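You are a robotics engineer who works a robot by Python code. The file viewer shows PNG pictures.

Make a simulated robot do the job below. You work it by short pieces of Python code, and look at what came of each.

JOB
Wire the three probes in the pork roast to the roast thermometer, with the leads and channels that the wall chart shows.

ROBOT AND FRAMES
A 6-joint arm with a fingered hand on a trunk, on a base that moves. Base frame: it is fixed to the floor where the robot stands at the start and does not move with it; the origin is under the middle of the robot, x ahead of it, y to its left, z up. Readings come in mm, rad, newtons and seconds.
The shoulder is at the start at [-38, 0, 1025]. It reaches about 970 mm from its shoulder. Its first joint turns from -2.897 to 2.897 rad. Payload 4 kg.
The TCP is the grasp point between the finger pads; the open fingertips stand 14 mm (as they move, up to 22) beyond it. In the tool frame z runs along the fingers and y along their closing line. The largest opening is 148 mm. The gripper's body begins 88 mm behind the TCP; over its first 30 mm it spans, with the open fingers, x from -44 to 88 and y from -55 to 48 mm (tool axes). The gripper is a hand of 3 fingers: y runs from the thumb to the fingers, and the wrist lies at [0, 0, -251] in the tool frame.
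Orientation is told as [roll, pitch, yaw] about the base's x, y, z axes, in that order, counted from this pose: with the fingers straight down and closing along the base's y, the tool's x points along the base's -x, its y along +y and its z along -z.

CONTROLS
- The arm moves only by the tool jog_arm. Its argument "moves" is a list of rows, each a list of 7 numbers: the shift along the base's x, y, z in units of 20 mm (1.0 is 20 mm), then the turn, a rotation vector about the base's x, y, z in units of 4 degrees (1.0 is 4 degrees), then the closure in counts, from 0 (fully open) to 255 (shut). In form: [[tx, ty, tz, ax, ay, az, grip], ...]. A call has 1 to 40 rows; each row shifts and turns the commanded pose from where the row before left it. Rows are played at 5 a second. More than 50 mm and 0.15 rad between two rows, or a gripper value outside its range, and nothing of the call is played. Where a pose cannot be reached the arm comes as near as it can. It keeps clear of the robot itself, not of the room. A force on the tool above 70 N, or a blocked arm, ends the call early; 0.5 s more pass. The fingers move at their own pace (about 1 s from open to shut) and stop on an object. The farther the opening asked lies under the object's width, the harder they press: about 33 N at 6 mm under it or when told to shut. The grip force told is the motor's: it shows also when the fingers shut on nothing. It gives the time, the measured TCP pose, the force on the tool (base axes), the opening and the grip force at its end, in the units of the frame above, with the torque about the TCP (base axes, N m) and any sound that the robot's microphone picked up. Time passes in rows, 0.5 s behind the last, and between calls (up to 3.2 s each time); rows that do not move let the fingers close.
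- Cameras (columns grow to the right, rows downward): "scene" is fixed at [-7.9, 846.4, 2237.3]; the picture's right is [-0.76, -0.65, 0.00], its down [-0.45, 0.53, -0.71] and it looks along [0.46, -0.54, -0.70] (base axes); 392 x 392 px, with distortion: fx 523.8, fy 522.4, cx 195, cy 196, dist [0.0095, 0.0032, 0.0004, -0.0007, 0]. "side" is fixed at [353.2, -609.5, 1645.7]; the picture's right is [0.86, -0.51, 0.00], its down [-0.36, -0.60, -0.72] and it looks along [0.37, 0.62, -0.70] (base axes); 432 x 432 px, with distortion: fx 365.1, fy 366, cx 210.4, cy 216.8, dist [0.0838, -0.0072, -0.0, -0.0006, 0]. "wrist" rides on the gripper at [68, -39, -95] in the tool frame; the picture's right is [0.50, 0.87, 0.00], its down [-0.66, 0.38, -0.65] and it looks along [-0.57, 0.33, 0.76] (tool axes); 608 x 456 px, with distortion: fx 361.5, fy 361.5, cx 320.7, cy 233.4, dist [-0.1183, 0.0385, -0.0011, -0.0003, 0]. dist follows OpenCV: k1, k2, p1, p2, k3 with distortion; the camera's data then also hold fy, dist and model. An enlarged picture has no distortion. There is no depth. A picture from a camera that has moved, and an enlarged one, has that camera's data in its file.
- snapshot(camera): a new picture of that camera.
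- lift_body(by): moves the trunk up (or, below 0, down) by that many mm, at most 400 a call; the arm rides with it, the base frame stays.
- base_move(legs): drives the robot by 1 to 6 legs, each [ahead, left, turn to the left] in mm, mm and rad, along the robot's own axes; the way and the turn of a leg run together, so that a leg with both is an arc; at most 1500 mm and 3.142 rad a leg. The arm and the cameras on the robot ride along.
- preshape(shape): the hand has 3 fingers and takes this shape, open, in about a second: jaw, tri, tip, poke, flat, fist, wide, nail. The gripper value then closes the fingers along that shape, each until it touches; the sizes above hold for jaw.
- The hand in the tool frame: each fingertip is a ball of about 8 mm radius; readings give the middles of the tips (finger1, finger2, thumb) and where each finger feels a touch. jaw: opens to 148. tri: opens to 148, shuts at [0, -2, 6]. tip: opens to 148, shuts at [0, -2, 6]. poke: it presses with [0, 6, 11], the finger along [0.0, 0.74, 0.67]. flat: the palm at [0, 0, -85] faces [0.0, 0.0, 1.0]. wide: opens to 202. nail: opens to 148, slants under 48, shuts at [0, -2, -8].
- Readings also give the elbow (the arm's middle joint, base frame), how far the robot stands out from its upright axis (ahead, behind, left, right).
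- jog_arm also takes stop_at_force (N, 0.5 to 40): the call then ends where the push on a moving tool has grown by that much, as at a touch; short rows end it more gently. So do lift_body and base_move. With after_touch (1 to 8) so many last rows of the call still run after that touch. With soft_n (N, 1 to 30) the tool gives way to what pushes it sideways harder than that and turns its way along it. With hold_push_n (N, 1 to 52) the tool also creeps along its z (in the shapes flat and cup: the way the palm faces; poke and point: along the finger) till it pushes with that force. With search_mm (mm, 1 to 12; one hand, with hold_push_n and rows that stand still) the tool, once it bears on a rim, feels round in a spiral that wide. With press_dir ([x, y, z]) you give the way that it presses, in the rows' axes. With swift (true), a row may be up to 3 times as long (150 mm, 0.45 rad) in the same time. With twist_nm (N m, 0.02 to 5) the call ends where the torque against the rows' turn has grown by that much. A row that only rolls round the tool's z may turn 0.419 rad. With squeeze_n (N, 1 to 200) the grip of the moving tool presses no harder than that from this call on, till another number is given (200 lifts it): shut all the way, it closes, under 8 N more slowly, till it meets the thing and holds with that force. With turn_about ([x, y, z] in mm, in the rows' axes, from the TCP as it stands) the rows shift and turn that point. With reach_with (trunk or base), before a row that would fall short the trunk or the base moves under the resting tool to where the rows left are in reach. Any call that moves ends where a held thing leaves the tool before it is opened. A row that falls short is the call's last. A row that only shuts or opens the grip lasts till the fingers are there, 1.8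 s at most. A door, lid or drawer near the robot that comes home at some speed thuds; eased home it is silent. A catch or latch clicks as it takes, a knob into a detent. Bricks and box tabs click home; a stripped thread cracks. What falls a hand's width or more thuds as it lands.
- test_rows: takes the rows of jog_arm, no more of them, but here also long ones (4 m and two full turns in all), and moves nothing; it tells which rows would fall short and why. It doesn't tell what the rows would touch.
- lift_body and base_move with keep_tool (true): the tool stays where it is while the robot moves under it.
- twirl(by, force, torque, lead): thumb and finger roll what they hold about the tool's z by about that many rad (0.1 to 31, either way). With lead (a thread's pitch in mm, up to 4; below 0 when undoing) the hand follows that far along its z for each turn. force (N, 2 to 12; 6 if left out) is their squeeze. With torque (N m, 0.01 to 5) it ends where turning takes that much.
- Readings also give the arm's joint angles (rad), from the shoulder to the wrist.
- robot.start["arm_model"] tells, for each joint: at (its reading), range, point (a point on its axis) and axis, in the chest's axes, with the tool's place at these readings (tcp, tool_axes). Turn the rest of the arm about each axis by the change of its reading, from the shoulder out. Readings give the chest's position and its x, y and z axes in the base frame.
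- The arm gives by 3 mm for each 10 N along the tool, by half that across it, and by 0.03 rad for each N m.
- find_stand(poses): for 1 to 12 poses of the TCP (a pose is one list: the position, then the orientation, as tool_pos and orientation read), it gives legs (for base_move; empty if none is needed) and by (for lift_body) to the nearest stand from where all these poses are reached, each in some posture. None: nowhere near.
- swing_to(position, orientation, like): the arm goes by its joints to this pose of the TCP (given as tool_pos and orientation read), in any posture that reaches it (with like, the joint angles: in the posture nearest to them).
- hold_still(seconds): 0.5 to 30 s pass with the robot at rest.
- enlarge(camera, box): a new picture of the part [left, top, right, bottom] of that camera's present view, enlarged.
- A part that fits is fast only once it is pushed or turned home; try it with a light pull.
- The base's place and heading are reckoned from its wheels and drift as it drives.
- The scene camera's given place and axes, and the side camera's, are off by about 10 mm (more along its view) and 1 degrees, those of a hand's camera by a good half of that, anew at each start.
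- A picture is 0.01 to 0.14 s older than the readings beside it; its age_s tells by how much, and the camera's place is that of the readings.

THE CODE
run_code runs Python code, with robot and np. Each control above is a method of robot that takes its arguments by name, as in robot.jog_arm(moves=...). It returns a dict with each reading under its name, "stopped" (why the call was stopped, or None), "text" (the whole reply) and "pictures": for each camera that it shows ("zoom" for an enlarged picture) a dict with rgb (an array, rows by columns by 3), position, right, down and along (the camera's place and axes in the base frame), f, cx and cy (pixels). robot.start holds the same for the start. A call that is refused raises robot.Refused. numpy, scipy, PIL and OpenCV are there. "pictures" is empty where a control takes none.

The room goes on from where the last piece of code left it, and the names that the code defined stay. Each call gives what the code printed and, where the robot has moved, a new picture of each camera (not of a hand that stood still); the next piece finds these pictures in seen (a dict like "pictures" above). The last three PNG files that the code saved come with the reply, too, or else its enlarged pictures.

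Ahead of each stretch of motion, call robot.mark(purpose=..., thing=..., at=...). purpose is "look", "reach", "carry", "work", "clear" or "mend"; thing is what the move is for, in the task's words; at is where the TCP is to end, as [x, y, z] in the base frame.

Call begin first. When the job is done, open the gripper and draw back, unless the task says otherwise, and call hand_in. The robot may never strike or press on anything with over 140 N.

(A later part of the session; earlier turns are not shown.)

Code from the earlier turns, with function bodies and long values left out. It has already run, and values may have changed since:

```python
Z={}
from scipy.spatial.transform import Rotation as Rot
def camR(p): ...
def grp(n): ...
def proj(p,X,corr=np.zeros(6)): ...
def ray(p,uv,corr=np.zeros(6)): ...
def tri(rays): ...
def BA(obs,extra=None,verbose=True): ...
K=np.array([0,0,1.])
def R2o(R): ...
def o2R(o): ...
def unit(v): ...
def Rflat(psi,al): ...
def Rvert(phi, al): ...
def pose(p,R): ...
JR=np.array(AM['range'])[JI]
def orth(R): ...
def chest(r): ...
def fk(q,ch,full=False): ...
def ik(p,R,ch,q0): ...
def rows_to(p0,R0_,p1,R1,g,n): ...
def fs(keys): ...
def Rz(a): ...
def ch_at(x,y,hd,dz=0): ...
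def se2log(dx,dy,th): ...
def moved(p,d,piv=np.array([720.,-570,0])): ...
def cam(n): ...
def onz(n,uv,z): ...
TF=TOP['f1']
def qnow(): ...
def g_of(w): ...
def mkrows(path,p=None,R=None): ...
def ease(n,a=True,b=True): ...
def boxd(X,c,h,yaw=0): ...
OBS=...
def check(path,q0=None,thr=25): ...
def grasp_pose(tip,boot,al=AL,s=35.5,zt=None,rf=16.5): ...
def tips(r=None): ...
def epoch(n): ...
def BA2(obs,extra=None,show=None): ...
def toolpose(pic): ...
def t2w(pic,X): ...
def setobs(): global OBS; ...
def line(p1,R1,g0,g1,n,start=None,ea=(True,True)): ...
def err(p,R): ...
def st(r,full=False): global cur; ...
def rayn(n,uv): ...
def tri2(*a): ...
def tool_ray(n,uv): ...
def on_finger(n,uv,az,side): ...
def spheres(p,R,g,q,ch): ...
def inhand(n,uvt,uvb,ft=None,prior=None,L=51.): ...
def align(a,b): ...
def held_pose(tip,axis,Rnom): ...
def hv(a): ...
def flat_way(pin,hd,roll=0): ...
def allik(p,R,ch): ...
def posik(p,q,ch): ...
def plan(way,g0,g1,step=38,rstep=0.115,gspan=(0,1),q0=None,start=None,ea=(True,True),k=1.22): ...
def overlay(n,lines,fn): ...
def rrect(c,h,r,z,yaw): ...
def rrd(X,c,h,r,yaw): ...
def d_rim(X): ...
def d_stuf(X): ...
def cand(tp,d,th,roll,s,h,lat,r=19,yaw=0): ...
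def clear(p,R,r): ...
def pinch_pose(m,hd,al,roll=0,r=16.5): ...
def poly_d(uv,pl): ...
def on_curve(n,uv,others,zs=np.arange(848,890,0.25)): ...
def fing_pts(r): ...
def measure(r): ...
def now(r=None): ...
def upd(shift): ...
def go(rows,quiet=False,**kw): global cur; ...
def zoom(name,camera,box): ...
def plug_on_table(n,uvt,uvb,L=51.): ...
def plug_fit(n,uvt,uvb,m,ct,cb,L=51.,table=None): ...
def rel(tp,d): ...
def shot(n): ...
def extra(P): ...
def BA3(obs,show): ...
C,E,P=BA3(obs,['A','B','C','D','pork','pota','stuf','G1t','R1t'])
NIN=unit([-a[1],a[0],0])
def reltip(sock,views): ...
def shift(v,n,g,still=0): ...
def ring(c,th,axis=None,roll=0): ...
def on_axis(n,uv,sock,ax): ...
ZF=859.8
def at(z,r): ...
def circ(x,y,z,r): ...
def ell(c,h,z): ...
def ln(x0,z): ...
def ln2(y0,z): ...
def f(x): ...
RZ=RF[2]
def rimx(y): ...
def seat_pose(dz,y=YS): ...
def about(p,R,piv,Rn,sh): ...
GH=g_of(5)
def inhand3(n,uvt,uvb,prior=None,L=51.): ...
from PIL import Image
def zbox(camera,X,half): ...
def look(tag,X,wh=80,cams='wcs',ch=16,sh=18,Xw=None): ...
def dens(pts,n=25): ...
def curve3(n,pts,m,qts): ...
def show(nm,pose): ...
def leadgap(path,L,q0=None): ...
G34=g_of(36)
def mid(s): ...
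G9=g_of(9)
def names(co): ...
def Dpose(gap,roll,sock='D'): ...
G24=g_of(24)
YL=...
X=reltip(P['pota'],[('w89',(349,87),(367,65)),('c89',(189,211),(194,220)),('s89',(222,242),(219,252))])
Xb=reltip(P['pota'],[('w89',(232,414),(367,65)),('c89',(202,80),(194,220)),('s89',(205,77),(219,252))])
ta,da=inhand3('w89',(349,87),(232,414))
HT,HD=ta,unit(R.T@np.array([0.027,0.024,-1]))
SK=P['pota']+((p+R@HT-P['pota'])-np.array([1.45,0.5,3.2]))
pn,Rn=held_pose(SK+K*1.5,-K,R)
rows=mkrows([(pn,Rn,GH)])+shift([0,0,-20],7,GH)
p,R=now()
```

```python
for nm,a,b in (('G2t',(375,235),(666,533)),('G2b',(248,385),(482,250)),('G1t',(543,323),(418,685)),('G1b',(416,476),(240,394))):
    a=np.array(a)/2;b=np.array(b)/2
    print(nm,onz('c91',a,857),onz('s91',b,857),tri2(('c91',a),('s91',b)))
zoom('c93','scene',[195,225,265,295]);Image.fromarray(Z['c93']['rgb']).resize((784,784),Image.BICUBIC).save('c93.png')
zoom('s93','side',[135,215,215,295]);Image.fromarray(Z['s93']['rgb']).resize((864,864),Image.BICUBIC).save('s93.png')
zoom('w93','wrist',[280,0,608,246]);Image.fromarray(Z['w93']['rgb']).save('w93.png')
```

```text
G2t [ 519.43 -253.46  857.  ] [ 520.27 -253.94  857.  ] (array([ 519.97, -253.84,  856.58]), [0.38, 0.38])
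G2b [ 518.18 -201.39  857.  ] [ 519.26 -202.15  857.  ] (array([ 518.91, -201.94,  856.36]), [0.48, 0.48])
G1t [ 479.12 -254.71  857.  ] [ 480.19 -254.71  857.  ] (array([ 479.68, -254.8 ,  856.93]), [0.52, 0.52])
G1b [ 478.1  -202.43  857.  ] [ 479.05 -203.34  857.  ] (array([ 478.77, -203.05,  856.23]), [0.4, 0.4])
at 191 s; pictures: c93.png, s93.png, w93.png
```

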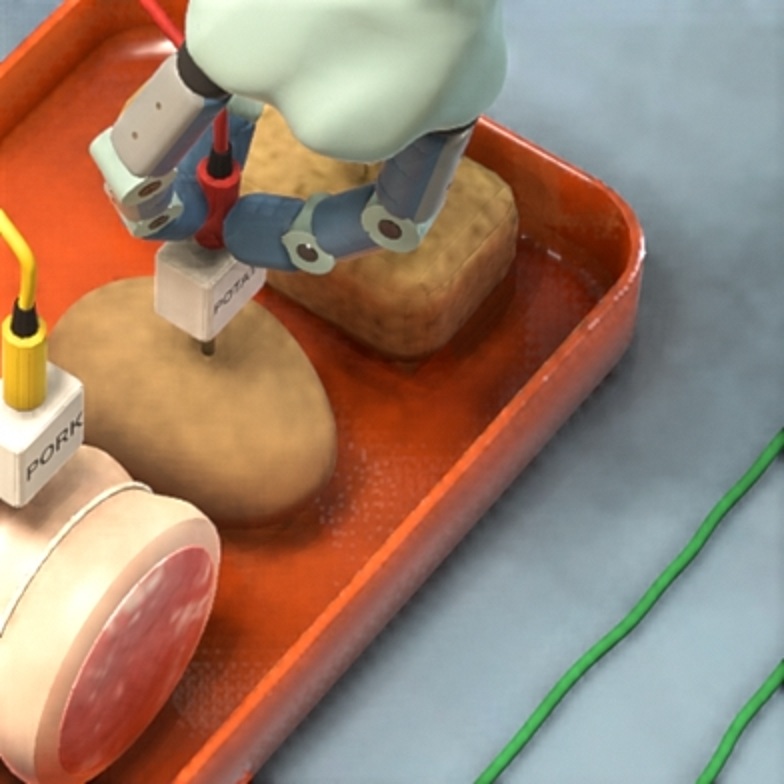

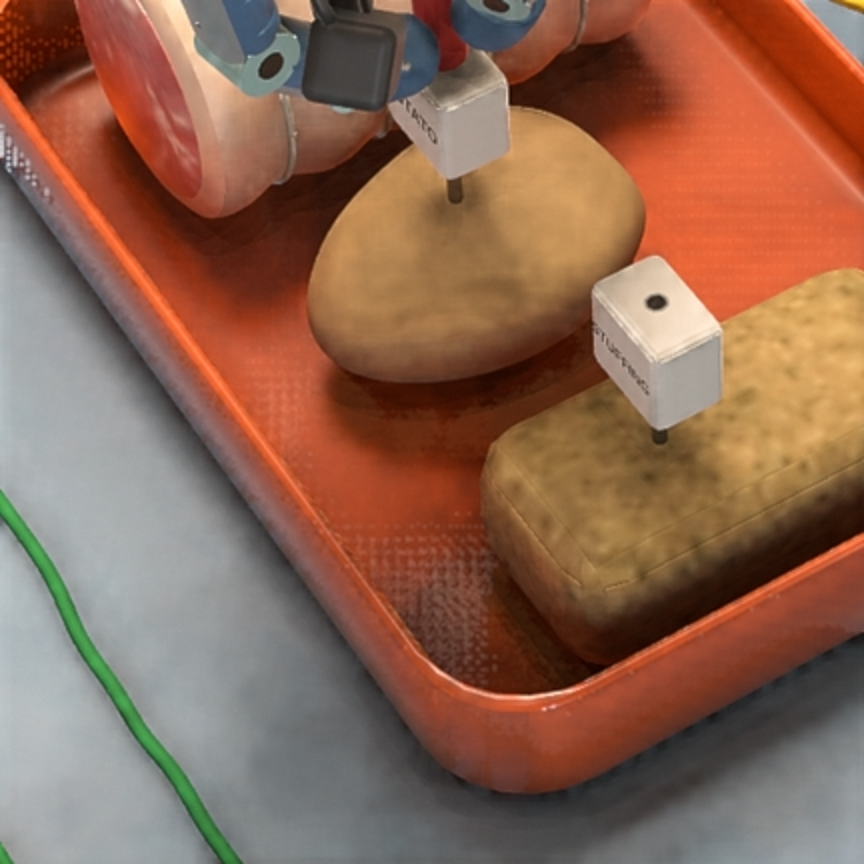

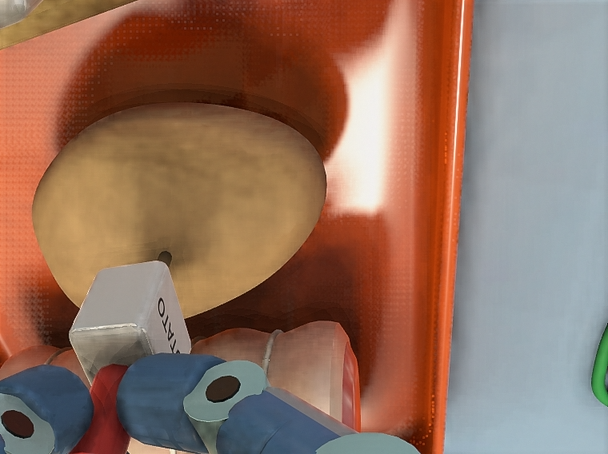

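```python
print('rim c',[onz('c93',np.array(uv)/2,RZ).round(1).tolist() for uv in ((182,780),(330,607),(480,440),(580,328),(630,275),(638,240),(615,197),(485,120))])
print('rim s',[onz('s93',np.array(uv)/2,RZ).round(1).tolist() for uv in ((8,100),(150,290),(280,470),(370,595),(425,668),(500,703),(580,690),(860,540))])
print('rim w',[onz('w93',np.array(uv),RZ).round(1).tolist() for uv in ((467,0),(458,170),(447,330),(439,450))])
print('stuff top s',[onz('s93',np.array(uv)/2,896).round(1).tolist() for uv in ((495,445),(590,585),(850,270))],'bottom',[onz('s93',np.array(uv)/2,862).round(1).tolist() for uv in ((485,525),(575,660))])
print('stuff c',[onz('c93',np.array(uv)/2,896).round(1).tolist() for uv in ((515,205),(440,300))],[onz('c93',np.array(uv)/2,862).round(1).tolist() for uv in ((515,255),(415,355))])
print('potato w',[onz('w93',np.array(uv),881).round(1).tolist() for uv in ((326,185),(300,130),(190,103),(34,210),(290,265))])
print('potato s',[onz('s93',np.array(uv)/2,881).round(1).tolist() for uv in ((310,310),(380,380),(645,215),(340,210))])
for k_ in ('G2','G1'):
    t_,b_={'G2':(np.array([519.9,-253.8,857]),np.array([518.8,-202,857])),'G1':(np.array([479.7,-254.7,857]),np.array([478.7,-203,857]))}[k_]
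    globals()[k_+'t'],globals()[k_+'b']=t_,b_
dG=unit(G2t-G2b);hdG=np.degrees(np.arctan2(dG[1],dG[0]));mG=G2t-dG*34.2;print(hdG,mG)
ch=chest(cur);print(JR)
show('G2',pinch_pose([mG[0],mG[1],ZF],hdG,55,roll=2,r=18))
show('G1',pinch_pose([mG[0]-40,mG[1],ZF],hdG,55,roll=2,r=18))
show('seat',pinch_pose([577,-50,890],-88.3,55,roll=2,r=13))
for roll in (-30,0,30): show('A%d'%roll,held_pose(P['A']-NIN*14,NIN,Rot.from_rotvec(NIN*np.radians(roll)).as_matrix()@Rflat(1.8,68)@TF))
```

```text
rim c [[568.4, 133.9, 888.9], [571.5, 62.3, 888.9], [573.1, -11.6, 888.9], [574.4, -63.2, 888.9], [574.4, -88.7, 888.9], [580.1, -101.1, 888.9], [594.9, -110.4, 888.9], [642.6, -110.7, 888.9]]
rim s [[567.9, 136.6, 888.9], [570.7, 55.2, 888.9], [572.1, -14.9, 888.9], [572.9, -60.3, 888.9], [573.9, -86.0, 888.9], [584.0, -104.0, 888.9], [601.6, -110.7, 888.9], [680.9, -108.4, 888.9]]
rim w [[571.3, -15.5, 888.9], [570.0, 23.4, 888.9], [568.9, 76.8, 888.9], [567.5, 135.7, 888.9]]
stuff top s [[618.0, -41.2, 896.0], [616.3, -90.3, 896.0], [722.6, -39.1, 896.0]] bottom [[615.5, -37.3, 862.0], [613.9, -85.2, 862.0]]
stuff c [[613.1, -84.1, 896.0], [609.2, -41.0, 896.0]] [[616.7, -92.6, 862.0], [617.5, -42.9, 862.0]]
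potato w [[602.1, 25.9, 881.0], [607.9, 8.6, 881.0], [636.1, -5.2, 881.0], [697.1, 17.8, 881.0], [614.4, 51.9, 881.0]]
potato s [[604.8, 34.0, 881.0], [609.0, 3.7, 881.0], [694.7, 16.8, 881.0], [627.5, 60.9, 881.0]]
-88.78347709805755 [ 519.17 -219.61  857.  ]
[[-2.86  2.86]
 [-1.47  2.06]
 [ 0.03  2.57]
 [-2.86  2.86]
 [-2.01  2.01]
 [-3.    3.  ]]
G2 [ 518.8 -219.9  870.6]
    [-0.31  0.81  1.25  0.22  1.82 -1.77]
G1 [ 478.8 -219.9  870.6]
    [-0.37  0.85  1.17  0.26  1.85 -1.71]
seat [576.7 -48.8 898.8]
A-30 [ 772.4 -112.9  889.6]
    [-0.3   0.76  1.56  2.11 -1.65 -0.03]
A0 [ 772.4 -112.8  889.7]
    [-0.32  0.66  1.73 -1.14  1.5  -2.6 ]
    [-0.32  0.67  1.73  2.01 -1.5   0.54]
A30 [ 772.4 -112.8  889.7]
    [-0.35  0.63  1.88 -1.3   1.44 -1.98]
    [-0.35  0.63  1.88  1.84 -1.44  1.16]
at 191 s; pictures: none, as the robot has not moved
```

```python
def rrect_d(X):
    # distance to the tray's wall (rounded rectangle, top at RZ)
    c=np.array([668.9,36.5]);a=np.radians(1.65);u=np.array([np.cos(a),np.sin(a)]);v=np.array([-u[1],u[0]])
    q=np.abs([(X[:2]-c)@u,(X[:2]-c)@v])-np.array([98.3-26,145.3-26])
    dd=np.linalg.norm(np.maximum(q,0))+min(max(q),0)-26
    return np.hypot(max(abs(dd)-1.8,0),max(X[2]-RZ,0))
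print([round(float(rrect_d(np.array([*a,RZ]))),1) for a in ((rimx(72),72),(rimx(0),0),(572.9,-60),(584,-104),(680.9,-108.4),(580.1,-101.1))])
OBS['food']=(np.array([673.,-64,876]),np.array([58.,29,22]),1.5)
OBS['pl_pota']=(np.array([644.2,24.9,985]),np.array([6.,6,25]),0);OBS['pl_pork']=(np.array([636.8,117.5,1010]),np.array([6.,6,25]),0)
TRAY=OBS.pop('tray')
def clr(pp,RR,g,q_):
    S=spheres(pp,RR,g,q_,chest(cur));o={'rim':min((round(float(rrect_d(X)-s),1),nm) for nm,X,s in S)}
    for k_,b in OBS.items():
        m_=min((round(float(boxd(X,*b)-s),1),nm) for nm,X,s in S)
        if m_[0]<20:o[k_]=m_
    return o
def grip_model(th,s=33.5,y0=2.8):
    d=np.array([0,-np.sin(np.radians(th)),np.cos(np.radians(th))]);return TF@(np.array([0,y0,4.5])+d*(s-1)),TF@d
HTs,HDs=HT.copy(),HD.copy()
qA=np.array([-0.35,0.63,1.88,1.84,-1.44,1.16])
for nm,(HT,HD),gs in (('pinch',(np.array([10.3,4.0,34.5]),TF@unit(np.array([-0.03,-0.59,0.81]))),((14,G9),(-8,G9),(-8,g_of(20)))),('30',grip_model(30),((-8,g_of(20)),(-14,GH))),('25',grip_model(25),((-8,g_of(20)),(-14,GH)))):
  for roll in (15,25,35):
    for gap,g in gs:
        pp,RR=Dpose(gap,roll,'A');q_=ik(pp,RR,chest(cur),qA)[0];print(nm,roll,gap,clr(pp,RR,g,q_))
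HT,HD=HTs,HDs
```

```text
[0.0, 0.0, 0.0, 0.0, 0.0, 0.0]
pinch 15 14 {'rim': (-11.0, 'fing'), 'thermo': (16.4, 'fing'), 'table': (-90.7, 'neck'), 'food': (12.4, 'cam')}
pinch 15 -8 {'rim': (-9.4, 'fing'), 'thermo': (-5.6, 'fing'), 'table': (-90.7, 'neck'), 'food': (12.3, 'cam')}
pinch 15 -8 {'rim': (-10.5, 'fing'), 'thermo': (-8.9, 'fing'), 'table': (-90.7, 'neck'), 'food': (12.3, 'cam')}
pinch 25 14 {'rim': (-7.9, 'cam'), 'thermo': (16.4, 'fing'), 'table': (-89.9, 'palm'), 'food': (8.9, 'fing')}
pinch 25 -8 {'rim': (-8.0, 'cam'), 'thermo': (-5.6, 'fing'), 'table': (-89.9, 'palm'), 'food': (9.5, 'cam')}
pinch 25 -8 {'rim': (-8.0, 'cam'), 'thermo': (-8.9, 'fing'), 'table': (-89.9, 'palm'), 'food': (9.5, 'cam')}
pinch 35 14 {'rim': (-11.0, 'cam'), 'thermo': (16.4, 'fing'), 'table': (-92.7, 'palm'), 'food': (4.2, 'fing')}
pinch 35 -8 {'rim': (-11.1, 'cam'), 'thermo': (-5.6, 'fing'), 'table': (-92.7, 'palm'), 'food': (6.4, 'cam')}
pinch 35 -8 {'rim': (-11.1, 'cam'), 'thermo': (-8.8, 'fing'), 'table': (-92.7, 'palm'), 'food': (6.4, 'cam')}
30 15 -8 {'rim': (-13.0, 'cam'), 'thermo': (3.3, 'fing'), 'table': (-101.5, 'wrist'), 'food': (-12.4, 'cam'), 'p_stuf': (6.2, 'cam')}
30 15 -14 {'rim': (-13.0, 'cam'), 'thermo': (0.3, 'fing'), 'table': (-101.5, 'wrist'), 'food': (-12.5, 'cam'), 'p_stuf': (7.4, 'cam')}
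30 25 -8 {'rim': (-11.4, 'cam'), 'thermo': (3.3, 'fing'), 'table': (-98.2, 'wrist'), 'food': (-10.2, 'cam'), 'p_stuf': (8.1, 'cam')}
30 25 -14 {'rim': (-11.4, 'cam'), 'thermo': (0.3, 'fing'), 'table': (-98.2, 'wrist'), 'food': (-10.3, 'cam'), 'p_stuf': (9.2, 'cam')}
30 35 -8 {'rim': (-13.0, 'fing'), 'thermo': (3.3, 'fing'), 'table': (-91.0, 'neck'), 'food': (-11.1, 'fing'), 'p_stuf': (10.3, 'cam')}
30 35 -14 {'rim': (-13.0, 'fing'), 'thermo': (0.3, 'fing'), 'table': (-91.0, 'neck'), 'food': (-7.8, 'cam'), 'p_stuf': (11.3, 'cam')}
25 15 -8 {'rim': (-7.6, 'fing'), 'thermo': (4.9, 'fing'), 'table': (-90.6, 'wrist'), 'food': (-14.5, 'cam'), 'p_stuf': (-1.8, 'cam')}
25 15 -14 {'rim': (-10.0, 'fing'), 'thermo': (1.4, 'fing'), 'table': (-90.6, 'wrist'), 'food': (-14.5, 'cam'), 'p_stuf': (0.3, 'cam')}
25 25 -8 {'rim': (-13.0, 'fing'), 'thermo': (4.9, 'fing'), 'table': (-104.2, 'wrist'), 'food': (-10.2, 'cam'), 'p_stuf': (1.4, 'cam')}
25 25 -14 {'rim': (-13.0, 'fing'), 'thermo': (1.4, 'fing'), 'table': (-104.2, 'wrist'), 'food': (-10.2, 'cam'), 'p_stuf': (3.2, 'cam')}
25 35 -8 {'rim': (-18.3, 'palm'), 'thermo': (4.9, 'fing'), 'table': (-100.8, 'wrist'), 'food': (-14.6, 'fing'), 'p_stuf': (5.2, 'cam')}
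25 35 -14 {'rim': (-18.3, 'palm'), 'thermo': (1.4, 'fing'), 'table': (-100.8, 'wrist'), 'food': (-9.1, 'fing'), 'p_stuf': (6.8, 'cam')}
at 191 s; pictures: none, as the robot has not moved
```

```python
def grip_model(th,s=33.5,y0=2.8):
    d=np.array([0,-np.sin(np.radians(th)),np.cos(np.radians(th))]);return TF.T@(np.array([0,y0,4.5])+d*(s-1)),TF.T@d
print(grip_model(18.6),grip_model(22),grip_model(34))
for nm,(HT,HD),gs in (('pinch',(np.array([10.3,4.0,34.5]),TF.T@unit(np.array([-0.03,-0.59,0.81]))),((14,G9),(-8,G9),(-8,g_of(20)))),('30',grip_model(30),((-8,g_of(20)),(-14,GH))),('25',grip_model(25),((-8,g_of(20)),(-14,GH)))):
  for roll in (15,25,35):
    for gap,g in gs:
        pp,RR=Dpose(gap,roll,'A');q_=ik(pp,RR,chest(cur),qA)[0];print(nm,roll,gap,clr(pp,RR,g,q_))
HT,HD=HTs,HDs
```

```text
(array([ 6.55,  3.78, 35.3 ]), array([0.28, 0.16, 0.95])) (array([ 8.12,  4.69, 34.63]), array([0.32, 0.19, 0.93])) (array([13.31,  7.69, 31.44]), array([0.48, 0.28, 0.83]))
pinch 15 14 {'rim': (1.7, 'fing'), 'food': (4.3, 'fing'), 'p_stuf': (13.9, 'palm')}
pinch 15 -8 {'rim': (4.7, 'fing'), 'thermo': (4.7, 'fing'), 'food': (13.5, 'fing')}
pinch 15 -8 {'rim': (3.4, 'fing'), 'thermo': (1.5, 'fing'), 'food': (12.9, 'fing')}
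pinch 25 14 {'rim': (3.2, 'fing'), 'food': (8.1, 'fing')}
pinch 25 -8 {'rim': (8.4, 'fing'), 'thermo': (4.7, 'fing'), 'food': (18.0, 'fing')}
pinch 25 -8 {'rim': (7.7, 'fing'), 'thermo': (1.4, 'fing'), 'food': (17.7, 'fing')}
pinch 35 14 {'rim': (4.7, 'fing'), 'table': (15.8, 'fing'), 'food': (11.8, 'fing')}
pinch 35 -8 {'rim': (11.8, 'fing'), 'thermo': (4.7, 'fing'), 'table': (15.8, 'fing')}
pinch 35 -8 {'rim': (11.6, 'fing'), 'thermo': (1.4, 'fing'), 'table': (14.9, 'fing')}
30 15 -8 {'rim': (-4.5, 'fing'), 'thermo': (3.3, 'fing'), 'table': (17.8, 'fing'), 'food': (5.2, 'fing'), 'p_stuf': (15.2, 'palm')}
30 15 -14 {'rim': (-0.4, 'fing'), 'thermo': (0.3, 'fing'), 'table': (19.5, 'fing'), 'food': (7.4, 'fing'), 'p_stuf': (18.2, 'palm')}
30 25 -8 {'rim': (-0.2, 'fing'), 'thermo': (3.3, 'fing'), 'table': (11.6, 'fing'), 'food': (8.6, 'fing')}
30 25 -14 {'rim': (4.8, 'fing'), 'thermo': (0.3, 'fing'), 'table': (12.4, 'fing'), 'food': (12.2, 'fing')}
30 35 -8 {'rim': (4.3, 'fing'), 'thermo': (3.3, 'fing'), 'table': (4.8, 'fing'), 'food': (13.0, 'fing')}
30 35 -14 {'rim': (7.8, 'fing'), 'thermo': (0.3, 'fing'), 'table': (5.8, 'fing'), 'food': (16.3, 'fing')}
25 15 -8 {'rim': (-5.4, 'fing'), 'thermo': (4.9, 'fing'), 'table': (14.7, 'fing'), 'food': (1.3, 'fing'), 'p_stuf': (10.8, 'palm')}
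25 15 -14 {'rim': (-3.1, 'fing'), 'thermo': (1.4, 'fing'), 'table': (15.4, 'fing'), 'food': (1.6, 'fing'), 'p_stuf': (13.6, 'palm')}
25 25 -8 {'rim': (-1.5, 'fing'), 'thermo': (4.9, 'fing'), 'table': (7.7, 'fing'), 'food': (6.4, 'fing'), 'p_stuf': (18.8, 'palm')}
25 25 -14 {'rim': (2.5, 'fing'), 'thermo': (1.4, 'fing'), 'table': (8.7, 'fing'), 'food': (6.8, 'fing')}
25 35 -8 {'rim': (3.0, 'fing'), 'thermo': (4.9, 'fing'), 'table': (1.4, 'fing'), 'food': (10.5, 'fing')}
25 35 -14 {'rim': (6.8, 'fing'), 'thermo': (1.4, 'fing'), 'table': (2.4, 'fing'), 'food': (11.2, 'fing')}
at 191 s; pictures: none, as the robot has not moved
```

```python
p,R=now()
upP=p+np.array([-14,-6,62])
robot.mark(purpose='clear',thing='red plug in the potato probe',at=[float(a) for a in upP])
path=[(p-K*1.2,R,g_of(22)),(p-K*1.2,R,G34)]+line(upP,R,G34,G34,4,start=(p-K*1.2,R))
check(path);leadgap(path,YL)
r=go(mkrows(path),squeeze_n=6)
look('94',P['pota']+K*25,wh=150,ch=30,sh=34)
```

```text
rows 6 ikerr 0.0 max dq [0.01 0.01 0.04 0.   0.05 0.01] minJ6 1.35 end q [-0.27  0.56  0.92 -0.4   1.51 -0.39]
{('fing', 'p_pota'): (1, 0), ('fing', 'pl_pota'): (1, 0)}
['26f', '25f', '28f', '31f', '40f', '45f']
{'stopped': None, 't': 193.6, 'wrist_force': [0.1, -0.4, -0.2], 'torque': [0.02, 0.01, -0.01], 'gripper_width': 37.4, 'grip_force': 0.1, 'fingertips': [[22.7, 13.0, 6.6], [-21.9, 13.2, 6.8], [-0.1, -26.1, 5.0]], 'joint angles': [-0.267, 0.555, 0.0, 0.935, -0.4, 1.504, -0.38]}
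est [ 629.49   18.1  1045.06] meas [ 629.76   17.19 1043.35]
at 194 s; pictures: scene, wrist, side, w94.png, c94.png, s94.png
```

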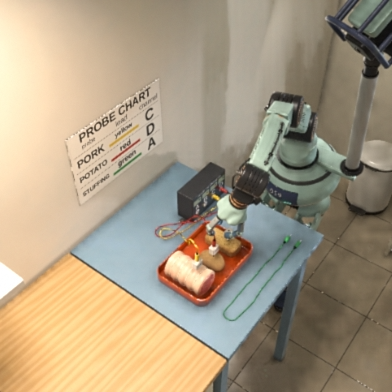

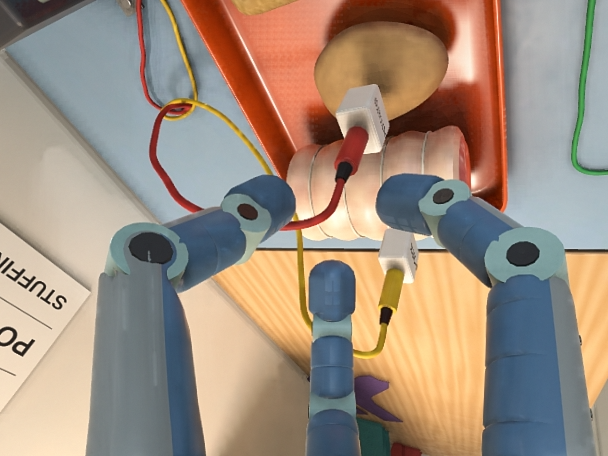

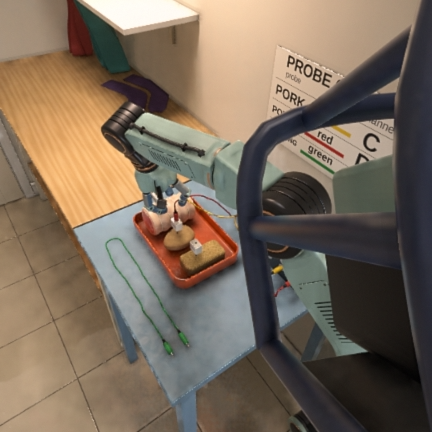

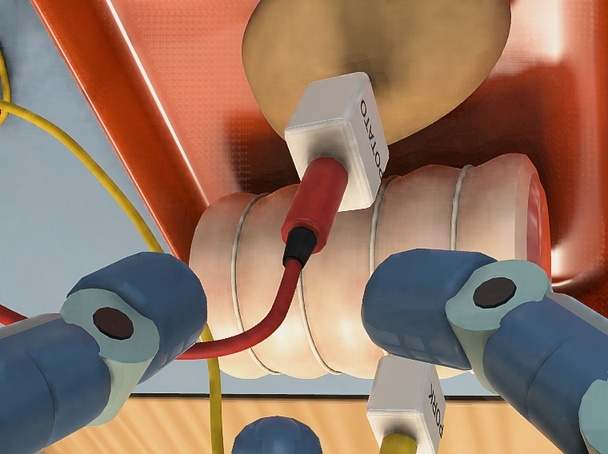

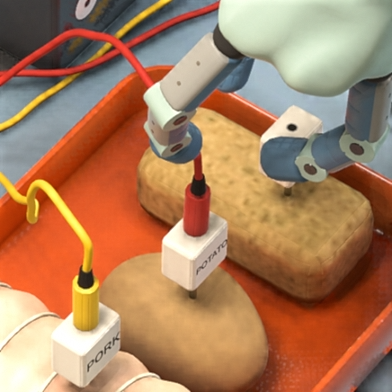

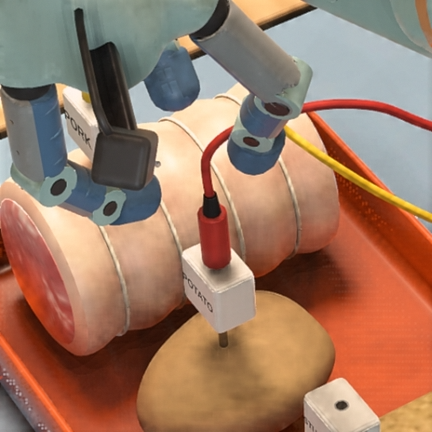

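```python
mG=G2t-dG*34.5
pg,Rg=pinch_pose([mG[0],mG[1],ZF],hdG,55,roll=2,r=21)
pre=pg+K*24-hv(hdG)*8
path=plan([(np.array([590,-30,1040]),None),(np.array([535,-150,965]),None),(pre,Rg,1)],G34,G24,gspan=(0.4,0.8),step=34,rstep=0.115)
check(path,thr=40);leadgap(path,YL)
ch=chest(cur);q_=qnow();o_=[]
for a,B,g in path:
    q_=ik(a,B,ch,q_)[0];o_.append(clr(a,B,g,q_)['rim'][0])
print(o_)
rows=mkrows(path)
tt=robot.test_rows(moves=rows)['text'];print(tt)
```

```text
[[-0.27  0.56  0.92 -0.4   1.51 -0.39]
 [-0.3   0.52  0.99 -0.27  1.58 -0.66]
 [-0.33  0.6   1.16  0.03  1.77 -1.34]
 [-0.3   0.79  1.21  0.22  1.88 -1.76]]
rows 20 ikerr 0.0 max dq [0.01 0.03 0.02 0.04 0.02 0.09] minJ6 1.5 end q [-0.3   0.79  1.21  0.22  1.88 -1.76]
{('fing', 'table'): (23, 19), ('fing', 'pl_pota'): (25, 0)}
['51f', '60f', '73f', '90f', '107f', '124f', '141f', '157p', '162p', '167p', '172p', '173w', '162w', '150w', '139w', '130w', '124w', '121w', '118w', '117w']
[135.4, 133.9, 132.4, 131.2, 129.9, 124.5, 115.7, 106.3, 97.0, 88.4, 82.2, 79.7, 77.2, 74.2, 68.0, 57.2, 51.0, 49.2, 47.7, 46.5]
every row is in reach
fingertips at the last pose, as now bent (base frame): [[518.0, -233.0, 914.0], [497.0, -211.0, 881.0], [541.0, -209.0, 883.0]]
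at 194 s; pictures: scene, wrist, side
```

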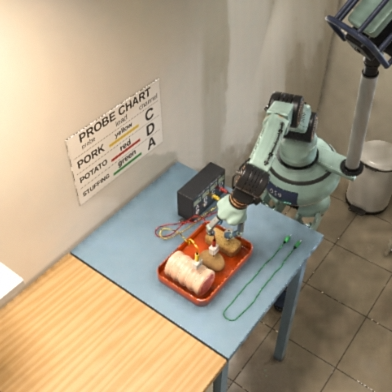

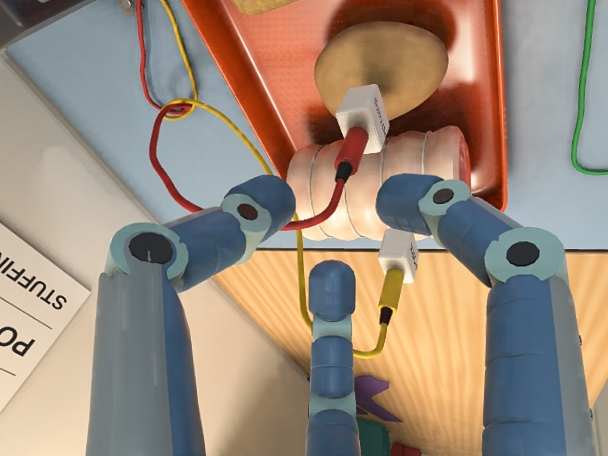

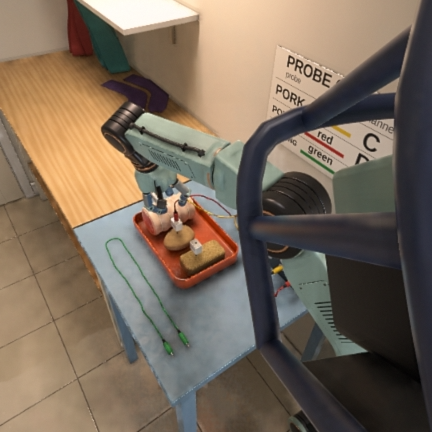

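```python
path=plan([(np.array([588,-30,1046]),None),(np.array([535,-150,965]),None),(pre,Rg,1)],G34,G24,gspan=(0.4,0.8),step=34,rstep=0.115)
robot.mark(purpose='reach',thing='green plug (inner one) for channel A',at=[float(a) for a in pg])
r=go(mkrows(path))
look('95',mG,wh=130,ch=22,sh=26)
for c in 'wcs': print(c,proj(cam(c+'95'),np.array([G2t,G2b,G1t,G1b]),C[grp(c)]).round(0).tolist())
```

```text
[[-0.27  0.56  0.92 -0.4   1.51 -0.39]
 [-0.31  0.51  0.99 -0.27  1.58 -0.66]
 [-0.33  0.6   1.16  0.03  1.77 -1.34]
 [-0.3   0.79  1.21  0.22  1.88 -1.76]]
{'stopped': None, 't': 198.0, 'wrist_force': [0.4, 0.1, -0.1], 'torque': [0.03, 0.0, -0.01], 'gripper_width': 22.3, 'grip_force': 0.2, 'fingertips': [[17.8, 9.7, 6.4], [-16.5, 9.5, 6.2], [-0.2, -20.1, 6.5]], 'joint angles': [-0.304, 0.787, 0.0, 1.216, 0.225, 1.88, -1.763]}
est [ 519.11 -212.65  895.24] meas [ 519.71 -212.91  894.53]
w [[387.0, 108.0], [252.0, 289.0], [472.0, 228.0], [364.0, 402.0]]
c [[239.0, 145.0], [170.0, 226.0], [330.0, 193.0], [262.0, 276.0]]
s [[278.0, 317.0], [183.0, 170.0], [149.0, 396.0], [57.0, 244.0]]
at 198 s; pictures: scene, wrist, side, w95.png, c95.png, s95.png
```

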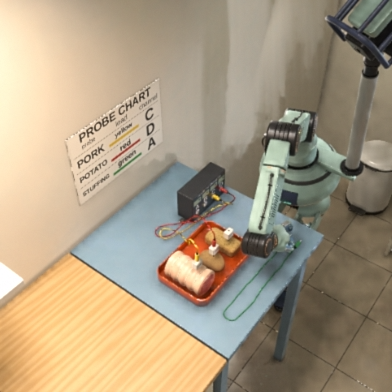

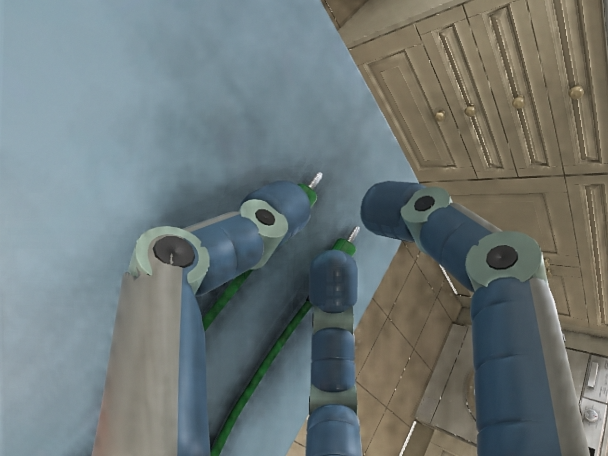

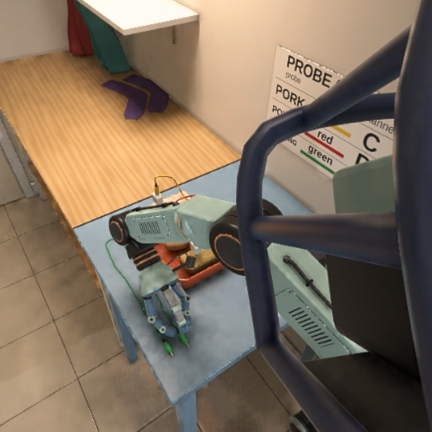

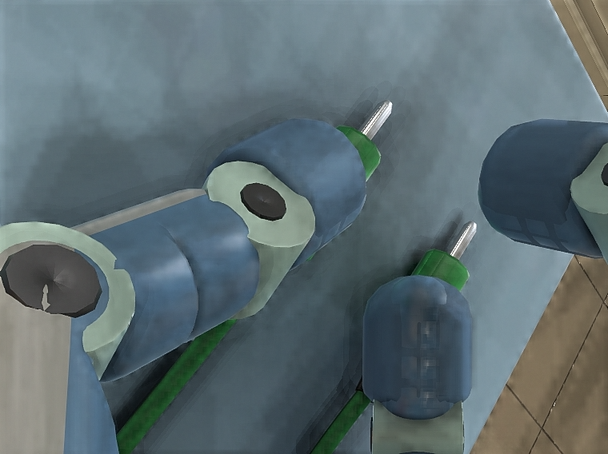

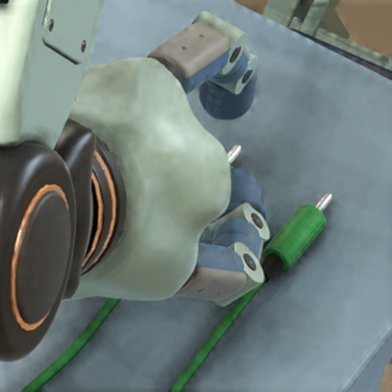

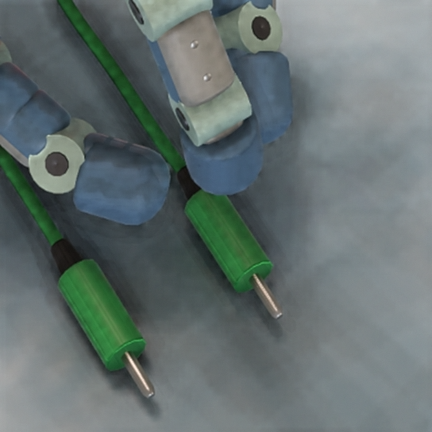

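```python
tw=onz('w95',(389,103),857);tw1=onz('w95',(474,223),857);print(tw-G2t,tw1-G1t)
corr=((tw-G2t)+(tw1-G1t))/2*0.7;corr[2]=0
mG2=mG+corr
pg,Rg=pinch_pose([mG2[0],mG2[1],ZF-2.2],hdG,55,roll=2,r=18)
path=line(pg+K*8,Rg,G24,g_of(20),2,ea=(True,False))+line(pg,Rg,g_of(20),g_of(20),2,start=(pg+K*8,Rg),ea=(False,True))
r=go(mkrows(path),stop_at_force=8)
look('96',mG,wh=100,cams='ws',sh=24)
for c in 'ws': print(c,proj(cam(c+'96'),np.array([G2t+corr*(c=='w'),G2b+corr*(c=='w'),G1t,G1b]),C[grp(c)]).round(0).tolist())
rel(G2t+corr,dG)
```

```text
[ 0.25 -1.22  0.  ] [ 0.43 -1.43  0.  ]
{'stopped': None, 't': 199.5, 'wrist_force': [0.1, 0.0, 2.6], 'torque': [0.01, 0.0, 0.0], 'gripper_width': 18.9, 'grip_force': 0.1, 'fingertips': [[16.2, 10.0, 5.6], [-14.8, 9.7, 5.5], [0.1, -17.6, 5.7]], 'touch': [None, [-22.3, 7.4, 10.7], [-4.2, -19.3, 14.7]], 'joint angles': [-0.309, 0.808, 0.0, 1.26, 0.223, 1.817, -1.77]}
est [ 518.88 -220.93  868.67] meas [ 518.56 -221.8   869.21]
w [[430.0, 34.0], [238.0, 318.0], [545.0, 217.0], [395.0, 487.0]]
s [[283.0, 325.0], [180.0, 166.0], [144.0, 411.0], [44.0, 246.0]]
f1 s 17.5 left -2.8 up 25.2
f2 s 33.0 left -17.2 up 2.6
th s 33.3 left 13.9 up 2.9
at 200 s; pictures: scene, wrist, side, w96.png, s96.png
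```

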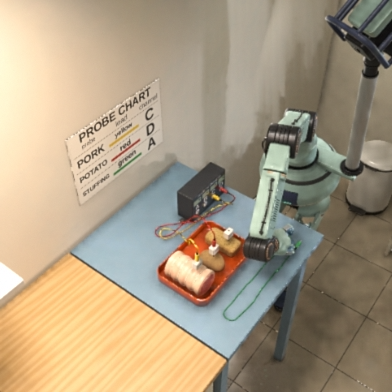

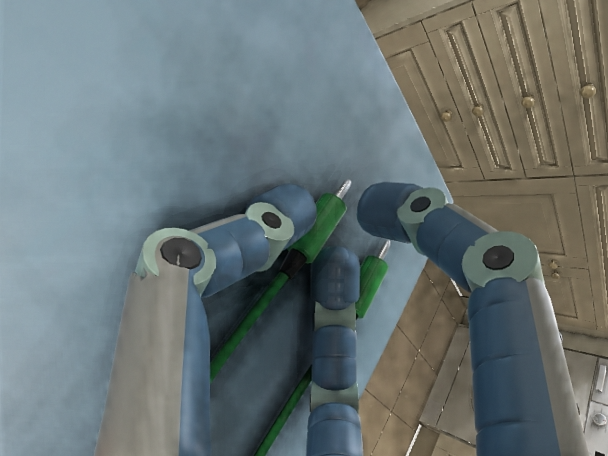

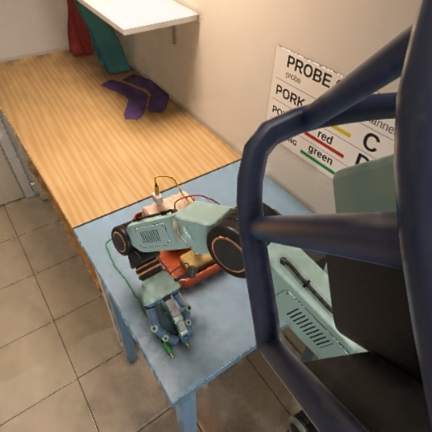

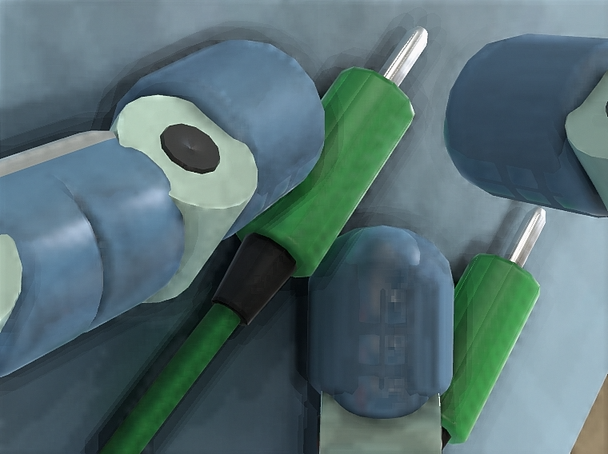

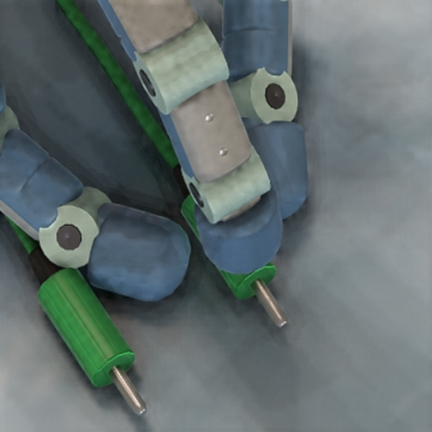

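```python
tp_,bp_,dd_=plug_fit('w96',(423,29),(231,314),'s96',(283,324),(180,166),table=851);rel(tp_,dd_)
tq_,bq_,dq_=plug_on_table('w96',(423,29),(231,314));rel(tq_+K*1.6,dq_)
print(cur['orientation'],R2o(Rg) if 'R2o' in globals() else '',Rot.from_matrix(now()[1]@Rg.T).as_rotvec())
for n,a,b in (('w64',(429,53),(238,338)),('w80',(421,57),(226,343)),('w96',(423,29),(231,314))):
    print(n,[np.round(tool_ray(n,uv)[1],4) for uv in (a,b)])
```

```text
tip [ 521.93 -253.86  857.23] boot [ 520.46 -202.43  857.29] heading -88.4 pitch -0.1 res [ 1.1  0.6 -0.5 -0.3  0.3  1.3 -0.6  0.3]
f1 s 16.7 left -4.5 up 24.9
f2 s 32.3 left -18.8 up 2.3
th s 32.3 left 12.3 up 2.7
tip [ 520.67 -255.44  855.4 ] boot [ 519.13 -203.16  855.4 ] L 52.3 z by length 858.1 heading -88.3
f1 s 18.2 left -3.1 up 25.2
f2 s 33.9 left -17.4 up 2.6
th s 33.9 left 13.7 up 2.9
[0.585, 0.815, 2.354] [0.58 0.81 2.36] [-0. -0. -0.]
w64 [array([-0.43,  0.33,  0.84]), array([-0.69,  0.28,  0.67])]
w80 [array([-0.43,  0.33,  0.84]), array([-0.69,  0.28,  0.67])]
w96 [array([-0.43,  0.33,  0.84]), array([-0.69,  0.27,  0.67])]
at 200 s; pictures: none, as the robot has not moved
```

```python
lf=np.cross(K,dG)*1.3-dG*0.8
rows=[[lf[0]/20,lf[1]/20,0,0,0,0,g_of(20)]]+[[0,0,-dz/20,0,0,0,g_of(w)] for dz,w in ((1.8,16.5),(1.4,12),(0.3,12),(0,12),(0,12))]
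r=go(rows,squeeze_n=6)
rel(tq_+K*1.6,dq_)
if r['gripper_width']>13.5 and r['grip_force']>4:
    robot.mark(purpose='carry',thing='green plug to channel A',at=[float(a) for a in P['A']-NIN*25+K*8])
    r=go(shift([0,0,15],3,g_of(12)),squeeze_n=6)
look('97',mG+K*13,wh=100,cams='ws',sh=24)
```

```text
{'stopped': None, 't': 201.3, 'wrist_force': [1.2, 0.7, 4.3], 'mean force': [0.5, 0.38, 3.57], 'torque': [0.01, -0.03, 0.01], 'gripper_width': 15.8, 'grip_force': 5.7, 'fingertips': [[6.9, 3.6, 2.7], [-8.8, 8.1, 4.2], [0.0, -12.7, 5.6]], 'touch': [None, [-8.7, 1.7, 5.1], [-4.8, -11.4, 9.1]], 'joint angles': [-0.305, 0.815, 0.0, 1.255, 0.22, 1.815, -1.773]}
est [ 520.14 -220.07  865.25] meas [ 520.07 -219.99  865.48]
f1 s 28.2 left 0.2 up 13.9
f2 s 33.6 left -11.1 up 3.4
th s 33.8 left 11.4 up 1.1
{'stopped': None, 't': 202.4, 'wrist_force': [0.4, -0.2, -0.7], 'torque': [0.0, -0.01, -0.01], 'gripper_width': 15.5, 'grip_force': 2.9, 'fingertips': [[10.0, 5.9, 4.5], [-12.9, 6.6, 5.2], [0.1, -12.9, 5.0]], 'touch': [None, [-11.4, 1.5, 6.5], [-3.8, -8.8, 6.0]], 'joint angles': [-0.305, 0.791, 0.0, 1.258, 0.222, 1.836, -1.768]}
est [ 520.12 -220.04  880.21] meas [ 520.06 -219.92  880.07]
at 202 s; pictures: scene, wrist, side, w97.png, s97.png
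```

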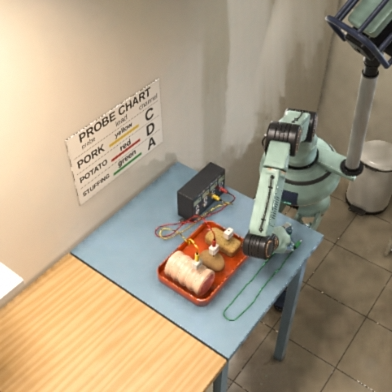

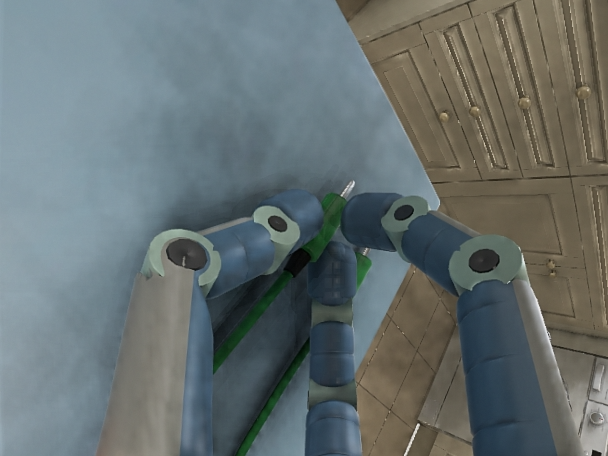

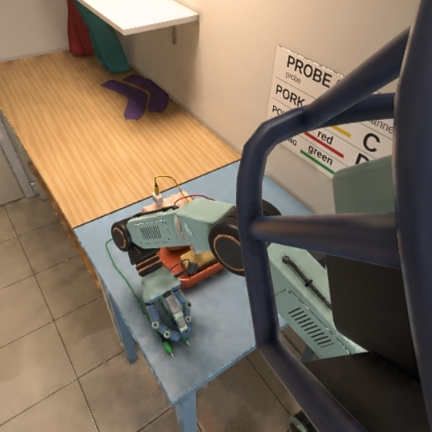

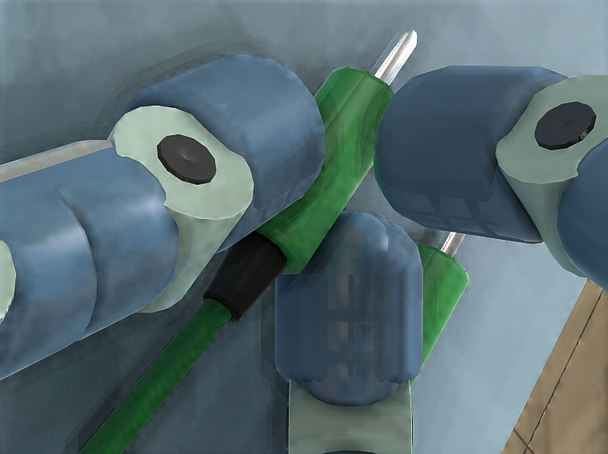

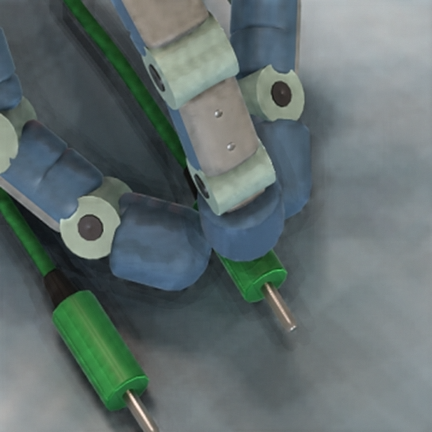

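```python
HT,HD=inhand('w97',(413,32),(221,309))
pa_,RA=Dpose(14,32,'A');print(pa_,RA[:,2])
p,R=now()
way=[(np.array([565,-218,905]),None),(np.array([660,-190,915]),None),(np.array([745,-150,918]),RA,1),(pa_+np.array([-4,-10,8]),RA),(pa_,RA)]
path=plan(way,G9,G9,step=18,rstep=0.065)
ch=chest(cur);q_=qnow();o_=[]
for a,B,g in path:
    q_=ik(a,B,ch,q_)[0];o_.append(clr(a,B,g,q_))
for o,(a,B,g) in zip(o_,path): print(a.round(0),(B@HD).round(2),{k:v[0] for k,v in o.items()},round(float(min(rrect_d(a+B@(HT-HD*s))-rr for s,rr in ((0,2),(15,6),(28,6),(40,6),(50,3.5)))),1))
check(path)
rows=mkrows(path);print(len(rows),robot.test_rows(moves=rows)['text'])
```

```text
inhand res [ 0.   -0.11 -0.49] L 51.0013397451819
tip [ 8.81  5.27 35.04] axis [0.51 0.29 0.81] virtual tip [  0.16 -10.27  35.04] virtual axis [-0.   -0.59  0.81] pinch from tip [23.9, 34.9, 34.0]
[ 772.56 -119.1   900.35] [ 0.8   0.33 -0.5 ]
[[-0.31  0.79  1.26  0.22  1.84 -1.77]
 [-0.39  0.62  1.42 -0.1   1.7  -1.81]
 [-0.49  0.45  1.79 -0.72  1.45 -1.88]
 [-0.41  0.34  2.14 -1.3   1.2  -1.95]
 [-0.34  0.38  2.11 -1.36  1.16 -1.96]
 [-0.32  0.41  2.08 -1.37  1.15 -1.96]]
[ 522. -220.  882.] [ 0.04 -1.    0.01] {'rim': 39.1, 'table': 12.3} 111.6
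[ 525. -220.  884.] [ 0.06 -1.   -0.01] {'rim': 41.9, 'table': 14.5} 109.8
[ 530. -220.  887.] [ 0.08 -1.   -0.04] {'rim': 45.5, 'table': 17.3} 107.5
[ 535. -220.  891.] [ 0.11 -0.99 -0.06] {'rim': 48.6} 104.7
[ 541. -219.  895.] [ 0.15 -0.98 -0.1 ] {'rim': 50.6} 101.4
[ 548. -219.  899.] [ 0.2  -0.97 -0.13] {'rim': 51.8} 98.0
[ 555. -219.  902.] [ 0.25 -0.96 -0.16] {'rim': 52.2} 94.7
[ 563. -218.  904.] [ 0.3  -0.94 -0.18] {'rim': 52.9} 91.8
[ 570. -217.  906.] [ 0.35 -0.92 -0.2 ] {'rim': 53.5} 89.1
[ 578. -216.  907.] [ 0.4  -0.89 -0.21] {'rim': 54.0} 86.4
[ 586. -215.  909.] [ 0.45 -0.86 -0.23] {'rim': 54.6} 83.6
[ 594. -213.  910.] [ 0.5  -0.83 -0.24] {'rim': 55.0} 80.9
[ 603. -210.  911.] [ 0.55 -0.8  -0.24] {'rim': 55.3} 78.4
[ 611. -208.  912.] [ 0.6  -0.76 -0.24] {'rim': 55.4} 76.2
[ 620. -205.  912.] [ 0.65 -0.72 -0.24] {'rim': 55.4} 74.2
[ 628. -202.  913.] [ 0.69 -0.68 -0.24] {'rim': 55.2} 72.0
[ 636. -199.  914.] [ 0.73 -0.64 -0.23] {'rim': 55.0} 69.7
[ 645. -196.  914.] [ 0.77 -0.59 -0.22] {'rim': 54.2} 67.6
[ 653. -193.  915.] [ 0.81 -0.55 -0.2 ] {'rim': 53.0} 65.4
[ 661. -190.  915.] [ 0.85 -0.5  -0.19] {'rim': 51.9} 63.5
[ 669. -187.  915.] [ 0.88 -0.45 -0.17] {'rim': 50.9} 61.8
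[ 675. -184.  916.] [ 0.91 -0.4  -0.15] {'rim': 49.7} 60.3
[ 682. -182.  916.] [ 0.93 -0.34 -0.13] {'rim': 48.2} 58.8
[ 688. -179.  917.] [ 0.95 -0.29 -0.11] {'rim': 46.8} 57.3
[ 695. -177.  917.] [ 0.97 -0.23 -0.08] {'rim': 45.2} 55.4
[ 702. -173.  917.] [ 0.98 -0.17 -0.06] {'rim': 43.4} 53.0
[ 710. -170.  917.] [ 0.99 -0.12 -0.04] {'rim': 41.4} 50.1
[ 719. -165.  918.] [ 1.   -0.06 -0.02] {'rim': 38.8} 46.3
[ 731. -159.  918.] [ 1.   -0.01 -0.01] {'rim': 35.5} 41.1
[ 743. -152.  918.] [ 1.    0.03 -0.  ] {'rim': 30.7} 35.1
[ 753. -145.  917.] [1.   0.04 0.  ] {'rim': 25.6} 28.8
[ 761. -138.  914.] [1.   0.03 0.  ] {'rim': 20.5} 22.5
[ 766. -132.  910.] [1.   0.03 0.  ] {'rim': 16.0} 17.0
[ 770. -127.  907.] [ 1.    0.03 -0.  ] {'rim': 11.7, 'food': 17.0} 11.8
[ 772. -122.  903.] [ 1.    0.03 -0.  ] {'rim': 7.7, 'food': 13.4} 6.9
[ 773. -119.  900.] [ 1.    0.03 -0.  ] {'rim': 4.7, 'table': 18.5, 'food': 11.1} 3.6
rows 36 ikerr 0.0 max dq [0.03 0.03 0.04 0.07 0.03 0.01] minJ6 1.15 end q [-0.32  0.41  2.08 -1.37  1.15 -1.96]
{('fing', 'table'): (12, 0), ('fing', 'food'): (11, 35)}
36 every row is in reach
fingertips at the last pose, as now bent (base frame): [[782.0, -123.0, 906.0], [771.0, -125.0, 886.0], [771.0, -104.0, 900.0]]
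at 202 s; pictures: scene, wrist, side
```

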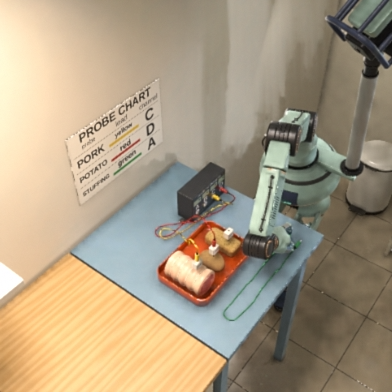

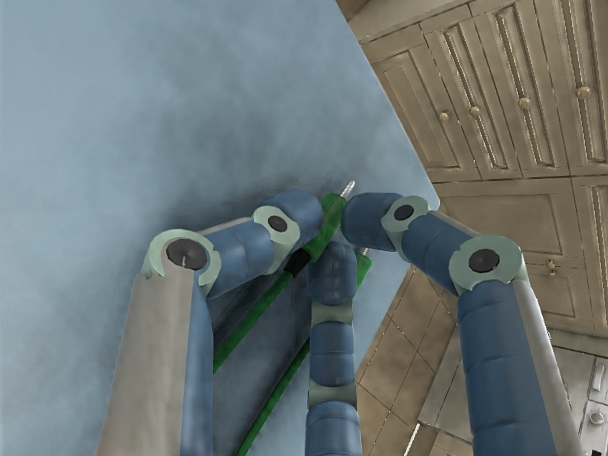

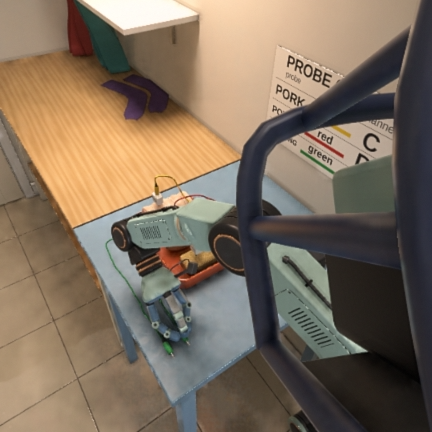

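```python
robot.mark(purpose='carry',thing='green plug to channel A',at=[float(a) for a in pa_+NIN*22])
pathA=path
r=go(rows[:23],squeeze_n=12)
zoom('c98','scene',[190,190,330,330]);Image.fromarray(Z['c98']['rgb']).resize((784,784),Image.BICUBIC).save('c98.png')
p,R=now();look('98',p+R@(HT-25*HD),wh=100,cams='w')
print(proj(cam('w98'),np.array([p+R@HT,p+R@(HT-51*HD)]),C['wrist']).round(0).tolist())
```

```text
{'stopped': None, 't': 207.4, 'wrist_force': [0.2, -0.3, -0.7], 'torque': [-0.03, 0.0, 0.01], 'gripper_width': 14.5, 'grip_force': 5.1, 'fingertips': [[7.1, 4.0, 2.0], [-11.3, 6.3, 4.7], [0.8, -12.9, 4.5]], 'touch': [None, [-8.9, 1.5, 6.3], [-3.6, -8.6, 5.6]], 'joint angles': [-0.504, 0.419, 0.0, 1.899, -0.887, 1.386, -1.895]}
est [ 681.69 -181.43  916.51] meas [ 681.38 -180.44  917.22]
[[382.0, 102.0], [190.0, 379.0]]
at 207 s; pictures: scene, wrist, side, c98.png, w98.png
```

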